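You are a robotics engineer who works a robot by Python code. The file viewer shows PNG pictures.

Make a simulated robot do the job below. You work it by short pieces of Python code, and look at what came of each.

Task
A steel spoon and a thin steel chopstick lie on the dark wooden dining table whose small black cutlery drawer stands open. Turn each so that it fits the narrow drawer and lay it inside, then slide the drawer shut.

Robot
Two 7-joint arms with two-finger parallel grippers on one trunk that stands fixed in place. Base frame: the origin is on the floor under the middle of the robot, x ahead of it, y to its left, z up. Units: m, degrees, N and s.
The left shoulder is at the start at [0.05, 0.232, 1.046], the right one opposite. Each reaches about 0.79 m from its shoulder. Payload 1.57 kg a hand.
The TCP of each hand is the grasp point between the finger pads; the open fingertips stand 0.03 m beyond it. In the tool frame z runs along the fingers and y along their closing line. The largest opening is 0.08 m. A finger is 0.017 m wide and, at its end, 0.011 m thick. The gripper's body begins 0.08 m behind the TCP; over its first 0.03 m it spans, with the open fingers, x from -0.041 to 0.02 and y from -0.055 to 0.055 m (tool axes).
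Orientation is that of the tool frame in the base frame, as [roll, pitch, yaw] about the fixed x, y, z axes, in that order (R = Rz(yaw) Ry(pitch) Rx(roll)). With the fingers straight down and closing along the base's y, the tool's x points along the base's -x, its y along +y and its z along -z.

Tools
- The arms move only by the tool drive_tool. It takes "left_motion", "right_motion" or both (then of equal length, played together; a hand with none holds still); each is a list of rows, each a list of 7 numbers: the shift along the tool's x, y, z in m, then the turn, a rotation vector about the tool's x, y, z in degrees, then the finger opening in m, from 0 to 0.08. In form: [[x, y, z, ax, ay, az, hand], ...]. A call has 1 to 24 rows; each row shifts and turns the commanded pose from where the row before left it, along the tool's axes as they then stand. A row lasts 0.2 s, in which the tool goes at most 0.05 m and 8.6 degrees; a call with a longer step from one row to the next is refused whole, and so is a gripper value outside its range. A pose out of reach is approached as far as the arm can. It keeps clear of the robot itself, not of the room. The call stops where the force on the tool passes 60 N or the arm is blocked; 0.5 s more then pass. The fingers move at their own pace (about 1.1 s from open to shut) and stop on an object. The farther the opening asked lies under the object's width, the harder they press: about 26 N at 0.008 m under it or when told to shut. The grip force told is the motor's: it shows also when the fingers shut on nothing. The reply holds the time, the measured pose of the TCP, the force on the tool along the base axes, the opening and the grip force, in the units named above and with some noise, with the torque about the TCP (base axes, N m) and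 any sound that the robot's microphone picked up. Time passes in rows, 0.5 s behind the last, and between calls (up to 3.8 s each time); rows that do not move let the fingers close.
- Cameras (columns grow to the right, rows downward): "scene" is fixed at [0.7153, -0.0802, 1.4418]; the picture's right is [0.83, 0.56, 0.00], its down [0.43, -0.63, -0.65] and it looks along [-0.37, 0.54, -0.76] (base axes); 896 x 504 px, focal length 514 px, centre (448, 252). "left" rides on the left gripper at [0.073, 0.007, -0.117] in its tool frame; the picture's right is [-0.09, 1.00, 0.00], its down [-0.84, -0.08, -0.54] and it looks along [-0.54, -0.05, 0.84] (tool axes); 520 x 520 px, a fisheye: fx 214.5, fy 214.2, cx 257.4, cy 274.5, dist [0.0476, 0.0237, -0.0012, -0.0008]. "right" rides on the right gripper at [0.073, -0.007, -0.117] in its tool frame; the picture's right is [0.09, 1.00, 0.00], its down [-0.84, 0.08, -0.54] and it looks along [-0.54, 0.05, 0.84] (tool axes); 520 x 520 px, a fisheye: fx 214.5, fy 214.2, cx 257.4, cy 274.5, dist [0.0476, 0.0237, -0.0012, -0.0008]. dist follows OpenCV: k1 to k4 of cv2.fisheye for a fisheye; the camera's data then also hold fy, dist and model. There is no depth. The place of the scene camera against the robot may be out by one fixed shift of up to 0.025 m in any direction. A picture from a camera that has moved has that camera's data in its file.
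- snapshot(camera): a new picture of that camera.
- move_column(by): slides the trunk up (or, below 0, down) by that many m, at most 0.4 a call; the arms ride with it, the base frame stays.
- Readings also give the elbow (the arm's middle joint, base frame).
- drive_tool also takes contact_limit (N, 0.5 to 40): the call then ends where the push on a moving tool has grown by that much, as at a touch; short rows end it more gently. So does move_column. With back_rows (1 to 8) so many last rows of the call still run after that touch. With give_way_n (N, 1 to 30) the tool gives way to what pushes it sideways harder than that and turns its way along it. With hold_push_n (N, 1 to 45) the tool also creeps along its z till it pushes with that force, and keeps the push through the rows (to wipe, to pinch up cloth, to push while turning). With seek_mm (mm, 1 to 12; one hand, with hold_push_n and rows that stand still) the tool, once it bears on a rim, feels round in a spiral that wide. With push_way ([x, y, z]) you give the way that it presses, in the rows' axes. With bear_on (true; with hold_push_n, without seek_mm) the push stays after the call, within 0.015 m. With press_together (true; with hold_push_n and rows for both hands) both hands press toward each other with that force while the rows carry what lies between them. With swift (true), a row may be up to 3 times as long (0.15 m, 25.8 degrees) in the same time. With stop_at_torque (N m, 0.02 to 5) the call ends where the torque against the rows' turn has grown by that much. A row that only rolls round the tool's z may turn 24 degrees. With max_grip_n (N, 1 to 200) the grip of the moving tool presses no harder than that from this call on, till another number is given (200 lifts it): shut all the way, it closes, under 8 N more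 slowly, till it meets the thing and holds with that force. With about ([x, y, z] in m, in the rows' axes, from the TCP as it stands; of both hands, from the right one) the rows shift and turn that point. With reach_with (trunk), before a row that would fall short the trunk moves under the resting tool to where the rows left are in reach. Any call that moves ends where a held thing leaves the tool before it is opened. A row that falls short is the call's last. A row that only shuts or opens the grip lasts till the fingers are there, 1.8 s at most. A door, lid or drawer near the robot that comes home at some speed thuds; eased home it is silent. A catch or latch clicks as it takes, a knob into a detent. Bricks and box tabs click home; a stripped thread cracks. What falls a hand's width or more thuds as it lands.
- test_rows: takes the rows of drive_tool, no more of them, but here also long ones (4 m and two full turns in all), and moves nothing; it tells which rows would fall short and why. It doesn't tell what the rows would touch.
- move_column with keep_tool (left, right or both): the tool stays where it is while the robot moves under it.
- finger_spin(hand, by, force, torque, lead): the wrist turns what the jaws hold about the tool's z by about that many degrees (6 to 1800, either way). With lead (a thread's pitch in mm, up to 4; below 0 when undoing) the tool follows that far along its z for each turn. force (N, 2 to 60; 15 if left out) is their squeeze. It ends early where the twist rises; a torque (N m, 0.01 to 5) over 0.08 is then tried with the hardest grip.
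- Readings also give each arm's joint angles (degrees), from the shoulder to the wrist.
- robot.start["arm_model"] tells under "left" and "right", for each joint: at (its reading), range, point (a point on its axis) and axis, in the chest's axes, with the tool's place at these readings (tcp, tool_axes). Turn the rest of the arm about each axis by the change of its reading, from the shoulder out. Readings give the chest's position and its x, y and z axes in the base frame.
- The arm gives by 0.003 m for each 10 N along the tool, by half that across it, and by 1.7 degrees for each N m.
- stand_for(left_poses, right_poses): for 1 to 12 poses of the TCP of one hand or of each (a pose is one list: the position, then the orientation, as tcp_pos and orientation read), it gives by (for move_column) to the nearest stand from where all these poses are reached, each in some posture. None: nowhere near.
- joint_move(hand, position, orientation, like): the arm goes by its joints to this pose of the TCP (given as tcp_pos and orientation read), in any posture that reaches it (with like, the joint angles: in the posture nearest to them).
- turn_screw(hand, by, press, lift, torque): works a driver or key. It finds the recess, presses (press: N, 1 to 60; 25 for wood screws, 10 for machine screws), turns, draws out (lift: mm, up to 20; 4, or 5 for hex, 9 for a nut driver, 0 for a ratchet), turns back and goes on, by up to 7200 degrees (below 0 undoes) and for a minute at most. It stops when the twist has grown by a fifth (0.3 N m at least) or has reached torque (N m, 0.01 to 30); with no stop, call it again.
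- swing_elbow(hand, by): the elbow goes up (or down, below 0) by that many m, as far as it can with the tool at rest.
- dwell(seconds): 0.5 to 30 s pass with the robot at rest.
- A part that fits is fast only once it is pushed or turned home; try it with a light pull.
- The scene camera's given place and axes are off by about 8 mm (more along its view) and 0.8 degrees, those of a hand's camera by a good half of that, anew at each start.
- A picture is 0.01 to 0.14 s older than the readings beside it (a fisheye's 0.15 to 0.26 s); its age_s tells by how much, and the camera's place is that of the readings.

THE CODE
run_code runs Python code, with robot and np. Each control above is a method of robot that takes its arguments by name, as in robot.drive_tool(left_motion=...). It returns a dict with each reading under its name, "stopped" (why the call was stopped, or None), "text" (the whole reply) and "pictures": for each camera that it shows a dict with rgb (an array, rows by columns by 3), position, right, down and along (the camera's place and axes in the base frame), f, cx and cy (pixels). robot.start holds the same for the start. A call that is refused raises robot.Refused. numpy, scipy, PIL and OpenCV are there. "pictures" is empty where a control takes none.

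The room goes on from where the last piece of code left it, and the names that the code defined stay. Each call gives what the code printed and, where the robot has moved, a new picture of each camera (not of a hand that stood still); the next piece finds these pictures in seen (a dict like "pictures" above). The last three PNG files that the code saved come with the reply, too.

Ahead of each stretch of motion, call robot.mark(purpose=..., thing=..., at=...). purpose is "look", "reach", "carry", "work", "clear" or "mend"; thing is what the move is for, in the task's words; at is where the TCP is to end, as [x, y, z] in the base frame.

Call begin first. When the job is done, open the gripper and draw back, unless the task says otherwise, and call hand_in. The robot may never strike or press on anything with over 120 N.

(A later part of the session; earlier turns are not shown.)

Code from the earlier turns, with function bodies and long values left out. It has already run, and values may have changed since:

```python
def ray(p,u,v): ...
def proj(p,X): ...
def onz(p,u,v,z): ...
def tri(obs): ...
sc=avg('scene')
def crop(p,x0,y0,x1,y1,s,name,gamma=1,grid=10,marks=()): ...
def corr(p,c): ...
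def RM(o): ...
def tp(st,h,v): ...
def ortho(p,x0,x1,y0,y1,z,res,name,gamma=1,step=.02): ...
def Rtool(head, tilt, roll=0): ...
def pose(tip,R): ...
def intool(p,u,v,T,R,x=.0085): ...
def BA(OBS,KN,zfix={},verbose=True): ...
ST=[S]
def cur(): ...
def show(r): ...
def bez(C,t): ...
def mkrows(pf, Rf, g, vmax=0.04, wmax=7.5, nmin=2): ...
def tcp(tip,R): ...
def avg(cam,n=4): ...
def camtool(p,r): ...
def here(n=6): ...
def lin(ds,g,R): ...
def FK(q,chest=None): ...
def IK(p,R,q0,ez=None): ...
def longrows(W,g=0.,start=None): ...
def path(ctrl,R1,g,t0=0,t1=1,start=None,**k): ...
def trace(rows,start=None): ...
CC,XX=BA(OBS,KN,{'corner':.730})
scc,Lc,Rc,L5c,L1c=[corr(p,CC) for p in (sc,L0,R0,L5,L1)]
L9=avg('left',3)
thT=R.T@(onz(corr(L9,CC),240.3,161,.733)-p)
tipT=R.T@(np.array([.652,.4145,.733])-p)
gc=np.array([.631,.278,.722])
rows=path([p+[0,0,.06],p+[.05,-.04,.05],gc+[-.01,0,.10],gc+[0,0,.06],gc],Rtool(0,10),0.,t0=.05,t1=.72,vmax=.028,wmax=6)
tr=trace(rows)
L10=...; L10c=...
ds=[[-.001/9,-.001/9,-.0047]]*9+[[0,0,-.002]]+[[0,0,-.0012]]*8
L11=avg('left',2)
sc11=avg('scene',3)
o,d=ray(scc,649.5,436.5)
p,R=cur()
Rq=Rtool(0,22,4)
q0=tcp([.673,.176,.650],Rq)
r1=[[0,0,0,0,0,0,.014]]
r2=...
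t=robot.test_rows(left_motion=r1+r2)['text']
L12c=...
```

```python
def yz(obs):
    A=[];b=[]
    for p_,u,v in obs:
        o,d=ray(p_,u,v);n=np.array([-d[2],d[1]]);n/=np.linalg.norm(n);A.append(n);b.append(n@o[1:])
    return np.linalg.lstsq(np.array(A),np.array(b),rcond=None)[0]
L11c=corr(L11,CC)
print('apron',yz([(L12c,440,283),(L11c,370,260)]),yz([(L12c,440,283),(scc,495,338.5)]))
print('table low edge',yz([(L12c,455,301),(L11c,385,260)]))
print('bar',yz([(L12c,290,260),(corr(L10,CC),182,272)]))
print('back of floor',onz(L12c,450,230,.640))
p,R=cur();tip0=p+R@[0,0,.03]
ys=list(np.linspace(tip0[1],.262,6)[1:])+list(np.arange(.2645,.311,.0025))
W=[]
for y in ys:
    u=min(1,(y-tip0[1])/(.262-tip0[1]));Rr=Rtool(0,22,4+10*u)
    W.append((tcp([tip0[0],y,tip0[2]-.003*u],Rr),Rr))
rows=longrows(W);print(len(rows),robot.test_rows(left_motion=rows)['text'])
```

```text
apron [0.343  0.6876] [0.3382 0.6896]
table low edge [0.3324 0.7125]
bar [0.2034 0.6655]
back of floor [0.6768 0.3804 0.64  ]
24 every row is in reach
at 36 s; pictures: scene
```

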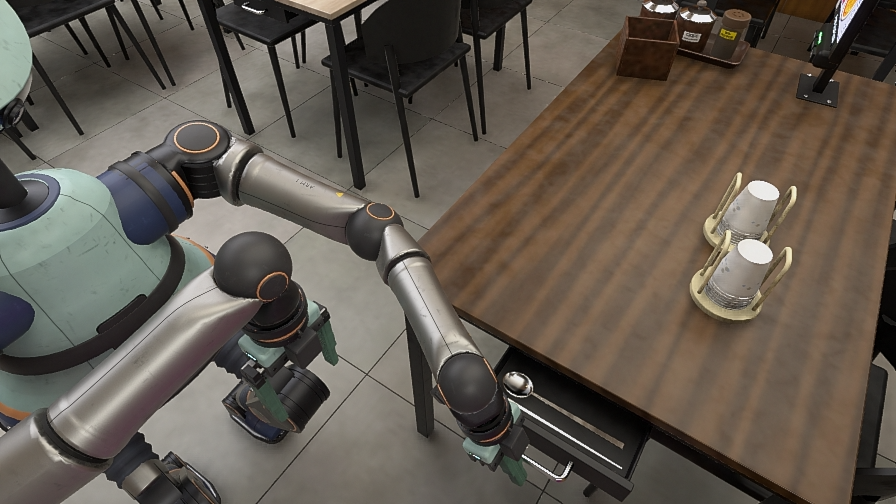

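```python
robot.mark(purpose='work',thing='cutlery drawer',at=tcp([tip0[0],.297,.646],Rtool(0,22,14)).tolist())
show(robot.drive_tool(left_motion=rows,contact_limit=12))
p,R=cur();print('tip',p+R@[0,0,.03])
L13=avg('left');sc13=avg('scene',2);L13c=corr(L13,CC);R13=avg('right')
crop(L13c,200,20,480,390,3,'a.png',.45,20)
crop(sc13,430,260,700,504,4,'b.png',.6,20)
crop(R13,290,230,440,380,6,'c.png',.5,10)
```

```text
stopped: None
{'clock': 43.5, 'left_tcp_pos': [0.6619, 0.296, 0.6751], 'left_orientation': [165.6, 21.4, 174.2], 'left_wrist_force': [-2.7, -9.0, 0.4], 'left_moment': [-0.16, 0.05, -0.06], 'left_grip_width': 0.0, 'left_grip_force': 20.6, 'left_joint angles': [77.8, 27.6, -75.2, 53.4, 54.9, -75.8, 23.8], 'left_elbow': [0.3165, 0.351, 0.8647], "left joints allow a turn about the tool's z of": [200.0, -190.0], 'chest position': [-0.0, -0.0008, 0.917]}
["left joints allow a turn about the tool's z of: [200.0, -190.0]", 'heard: thud']
tip [0.6732 0.3024 0.648 ]
at 44 s; pictures: scene, left, a.png, b.png, c.png
```

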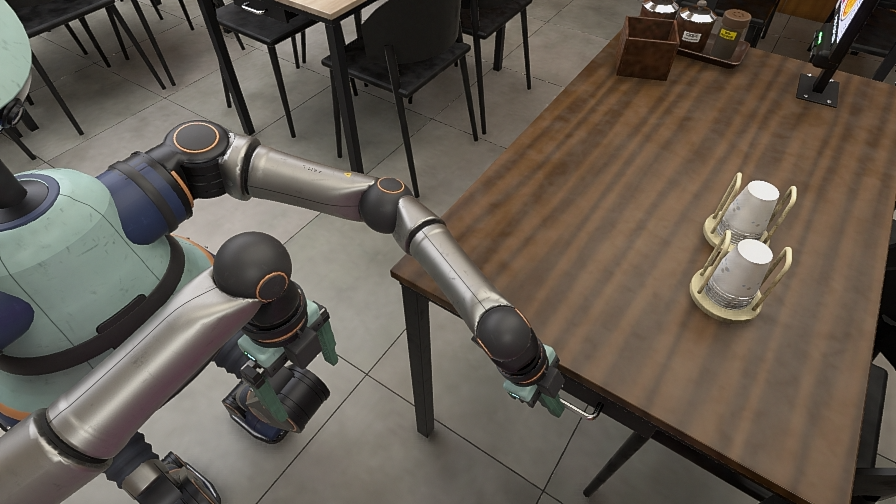

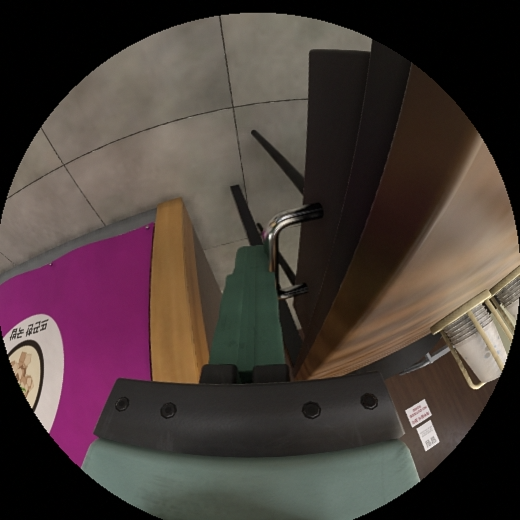

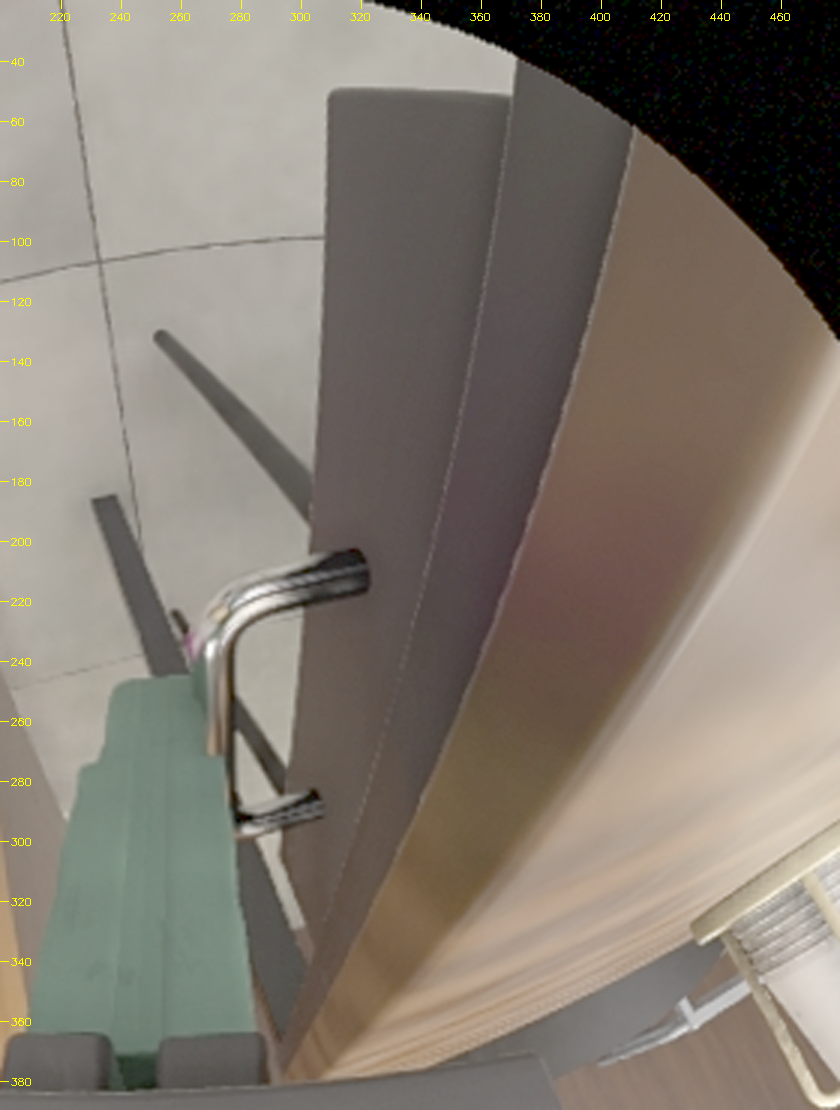

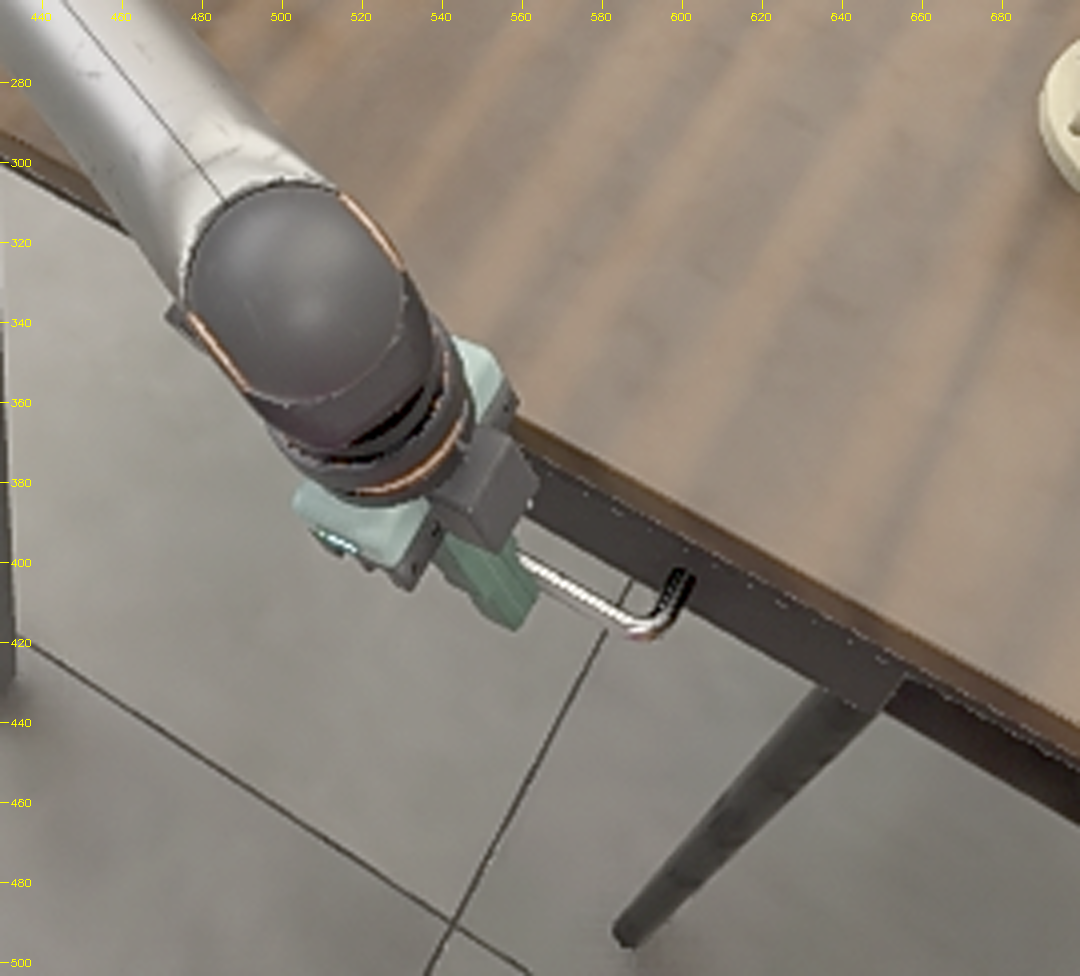

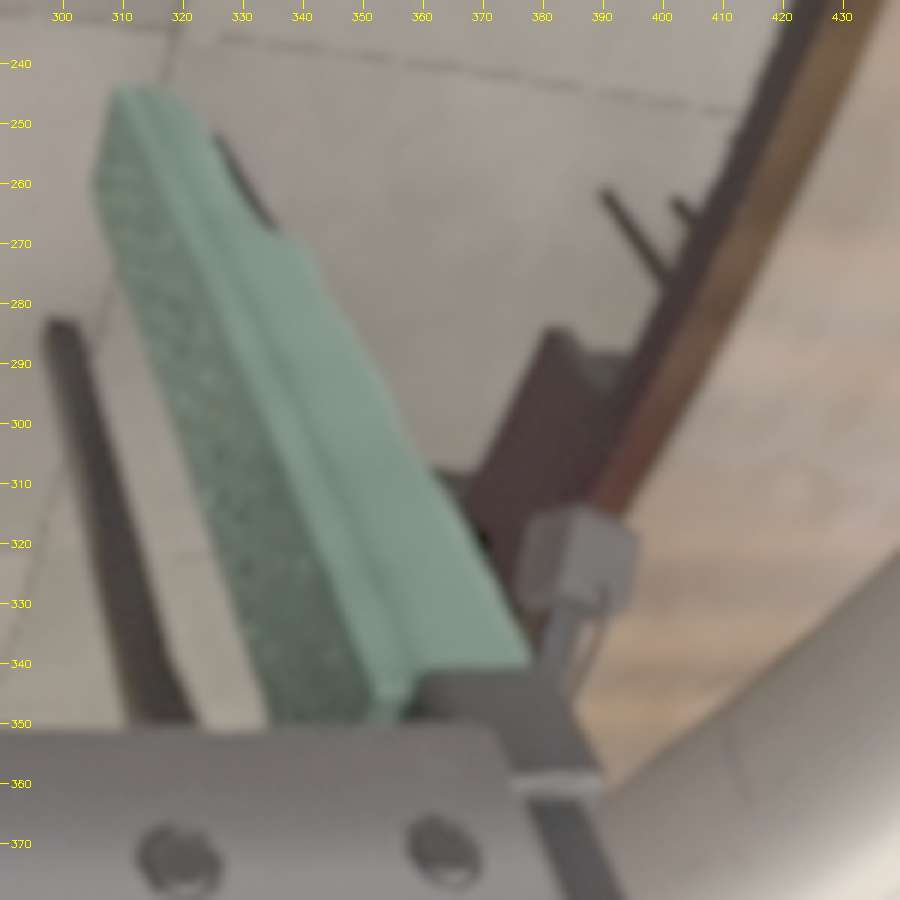

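```python
print(ST[-1]['text'])
print('post',onz(scc,600,403,.6615),XX['post_far'],'panel bottom',onz(scc,647.5,438.3,.6332),XX['pan_fbot'])
print('panel near bottom',onz(L13c,309,49,.633),onz(L12c,349,56,.633),onz(corr(R13,CC),380.5,284,.633))
print('apron',yz([(L12c,440,283),(L11c,370,260),(L13c,352.5,160)]))
print(trace(rows,(np.array(ST[-2]['left_tcp_pos']),RM(ST[-2]['left_orientation'])))[-1])
crop(R13,200,60,520,400,4,'a.png',.7,20)
```

```text
clock: 43.5
left_tcp_pos: [0.6619, 0.296, 0.6751]
left_orientation: [165.6, 21.4, 174.2]
left_wrist_force: [-2.7, -9.0, 0.4]
left_moment: [-0.16, 0.05, -0.06]
left_grip_width: 0.0
left_grip_force: 20.6
left_joint angles: [77.8, 27.6, -75.2, 53.4, 54.9, -75.8, 23.8]
left_elbow: [0.3165, 0.351, 0.8647]
right_tcp_pos: [0.4056, 0.0661, 0.8517]
right_orientation: [180.0, 0.0, 179.9]
right_wrist_force: [-0.1, -0.1, 0.1]
right_moment: [0.0, 0.0, -0.01]
right_grip_width: 0.0802
right_grip_force: 0.0
right_joint angles: [100.4, -3.2, -74.3, 74.2, -83.8, 107.2, -100.2]
right_elbow: [0.338, -0.1988, 0.9748]
left joints allow a turn about the tool's z of: [200.0, -190.0]
trunk travel left (down, up): [-0.085, 0.357]
chest position: [-0.0, -0.0008, 0.917]
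chest axes: [[1.0, 0.0, 0.0002], [0.0, 1.0, 0.0006], [-0.0002, -0.0006, 1.0]]
heard: thud
post [0.7237 0.3458 0.6615] [0.7249 0.2372 0.6615] panel bottom [0.8089 0.3486 0.6332] [0.8091 0.2379 0.6332]
panel near bottom [0.5485 0.346  0.633 ] [0.5502 0.2377 0.633 ] [0.5541 0.3494 0.633 ]
apron [0.3408 0.6883]
[  0.6621   0.3028   0.6732 164.9487  21.314  174.4175]
at 44 s; pictures: a.png
```

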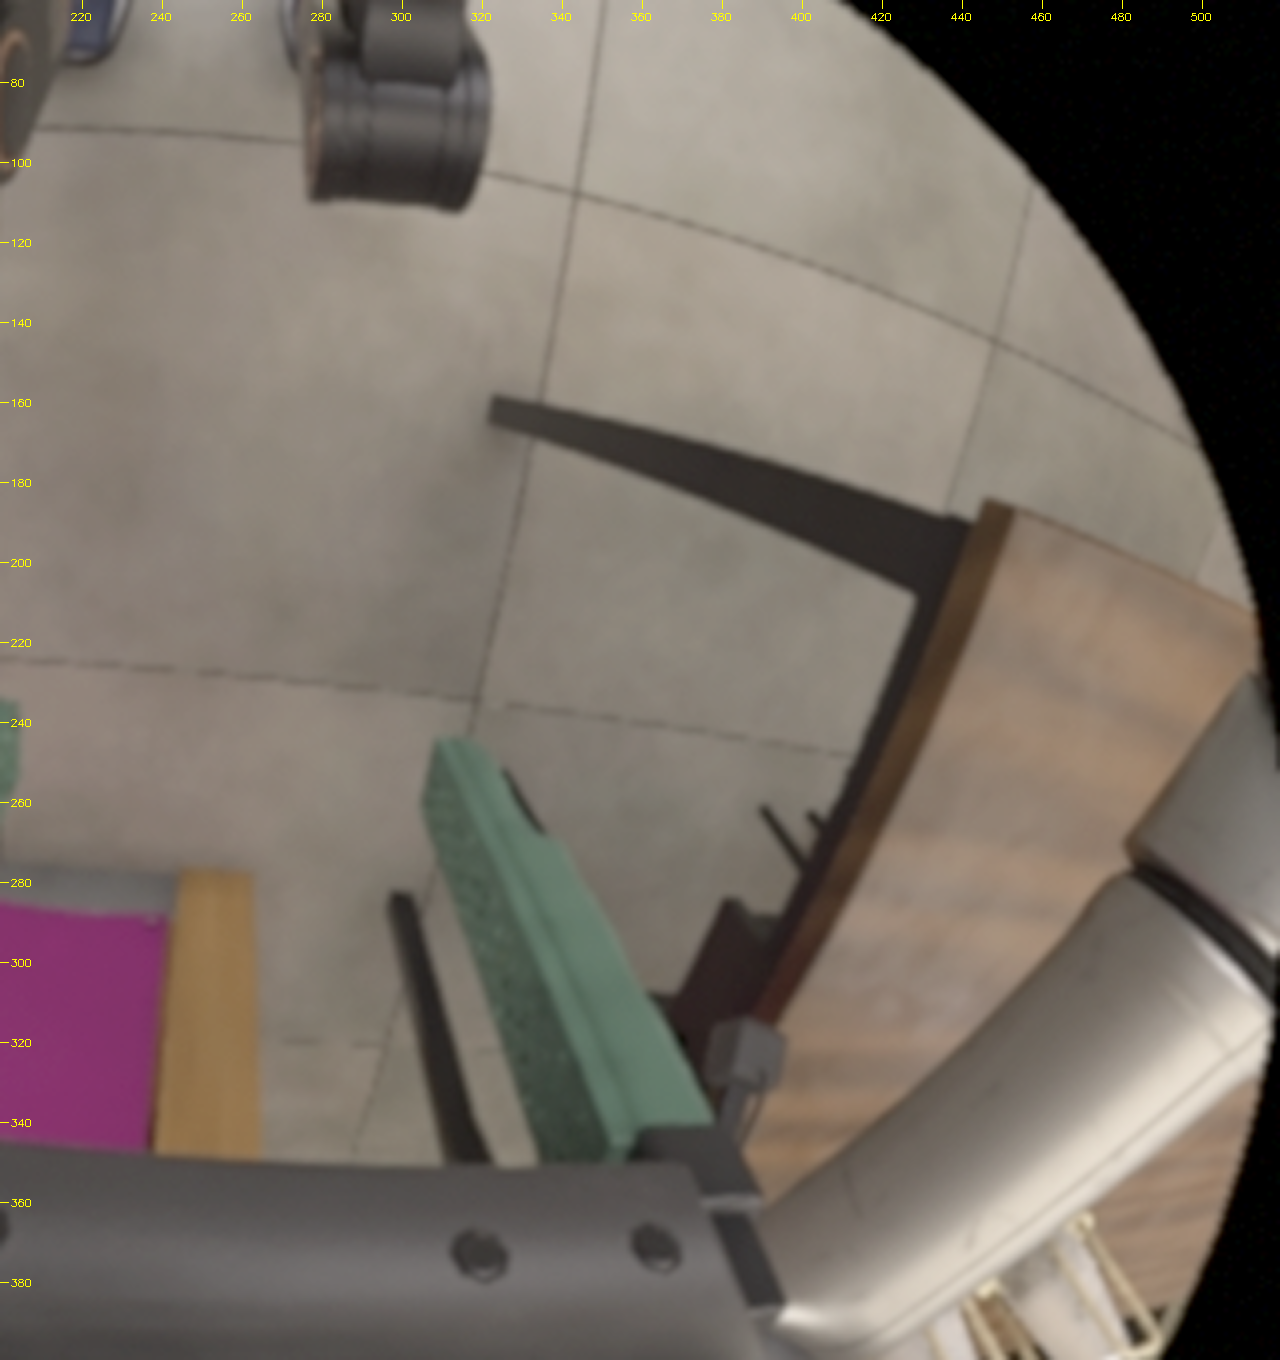

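```python
p,R=cur()
e=np.array([.61,.235,.81])
rows=path([p+[0,-.05,0],p+[-.01,-.065,.05],e],Rtool(0,15,0),lambda t:0. if t<.35 else .08,t0=.15,t1=1,vmax=.035)
t=robot.test_rows(left_motion=rows)['text'];print(len(rows),t,[r[6] for r in rows]);print(trace(rows)[:,:3])
if t.startswith('every'):
    robot.mark(purpose='clear',thing='cutlery drawer',at=e.tolist())
    show(robot.drive_tool(left_motion=rows))
    sc14=avg('scene',2)
    crop(sc14,430,260,700,504,4,'b.png',.6,20)
```

```text
8 every row is in reach [0.0, 0.0, 0.08, 0.08, 0.08, 0.08, 0.08, 0.08]
[[0.6618 0.287  0.6757]
 [0.66   0.2667 0.683 ]
 [0.6537 0.2481 0.7045]
 [0.6447 0.2393 0.7305]
 [0.6336 0.2354 0.7583]
 [0.6212 0.2344 0.7864]
 [0.6131 0.2347 0.8036]
 [0.61   0.235  0.81  ]]
stopped: None
{'clock': 45.4, 'left_tcp_pos': [0.6115, 0.2387, 0.8094], 'left_orientation': [179.0, 15.2, -179.6], 'left_wrist_force': [0.1, -0.4, 0.0], 'left_moment': [0.0, -0.03, 0.0], 'left_grip_width': 0.0799, 'left_grip_force': 0.1, 'left_joint angles': [88.3, 29.2, -65.8, 63.4, 68.7, -97.4, 30.1], 'left_elbow': [0.314, 0.3616, 0.9199], "left joints allow a turn about the tool's z of": [200.0, -160.0], 'chest position': [0.0002, -0.0004, 0.9174]}
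["left joints allow a turn about the tool's z of: [200.0, -160.0]"]
at 45 s; pictures: scene, left, b.png
```

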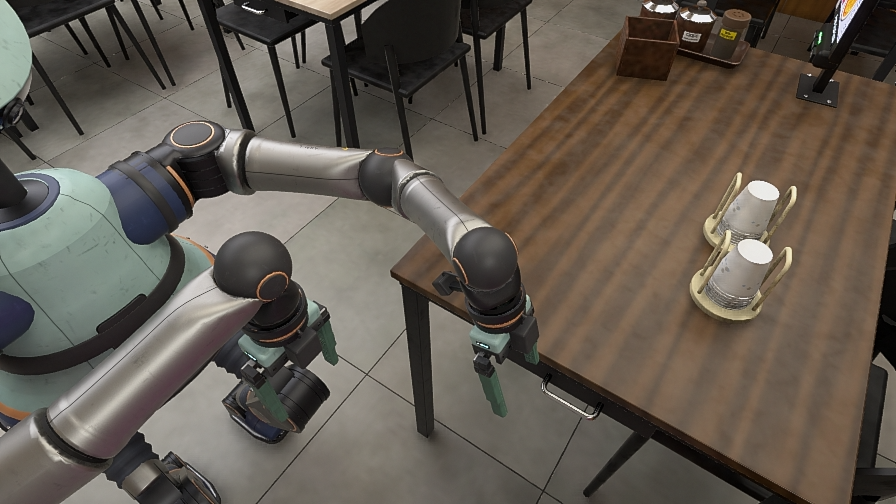

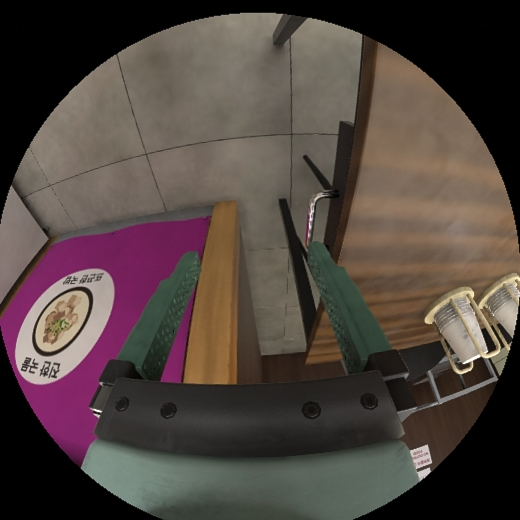

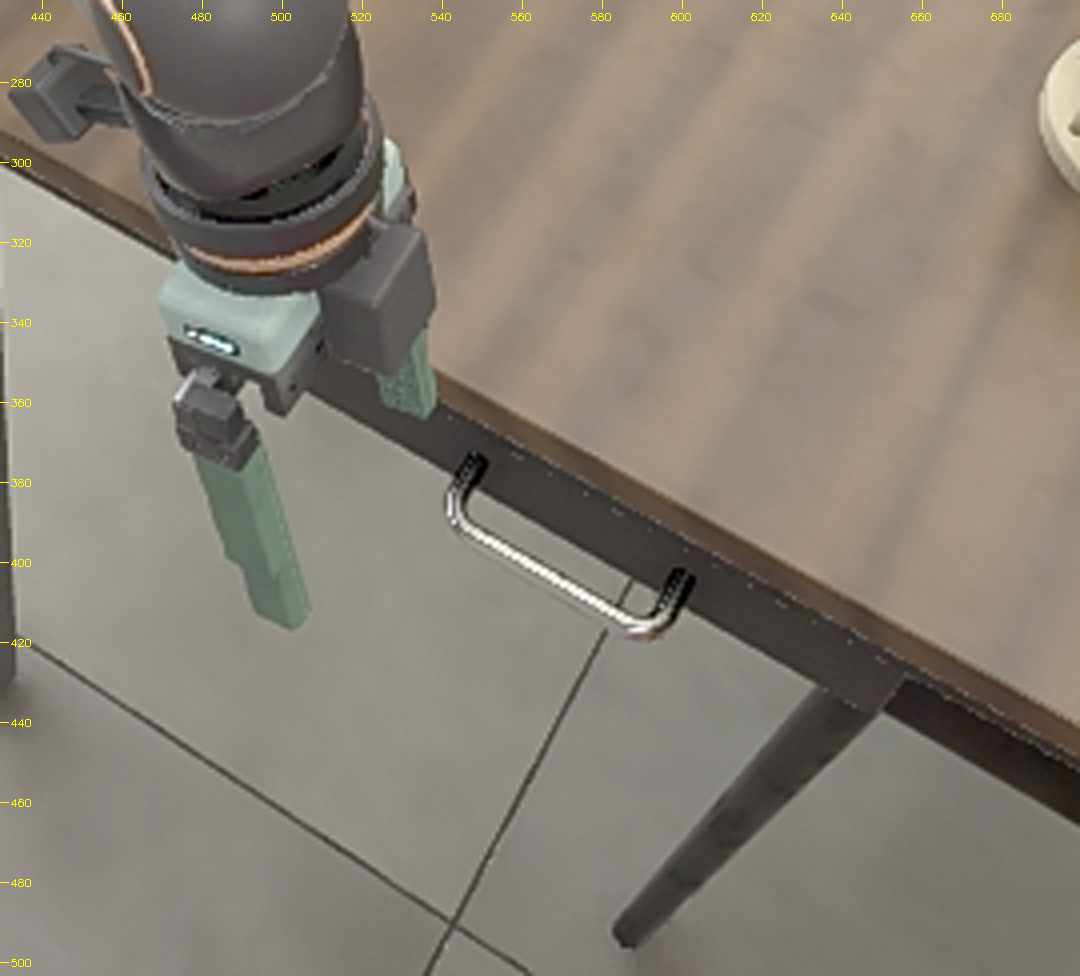

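Request:
hand_in()

```text
Handed in.
```

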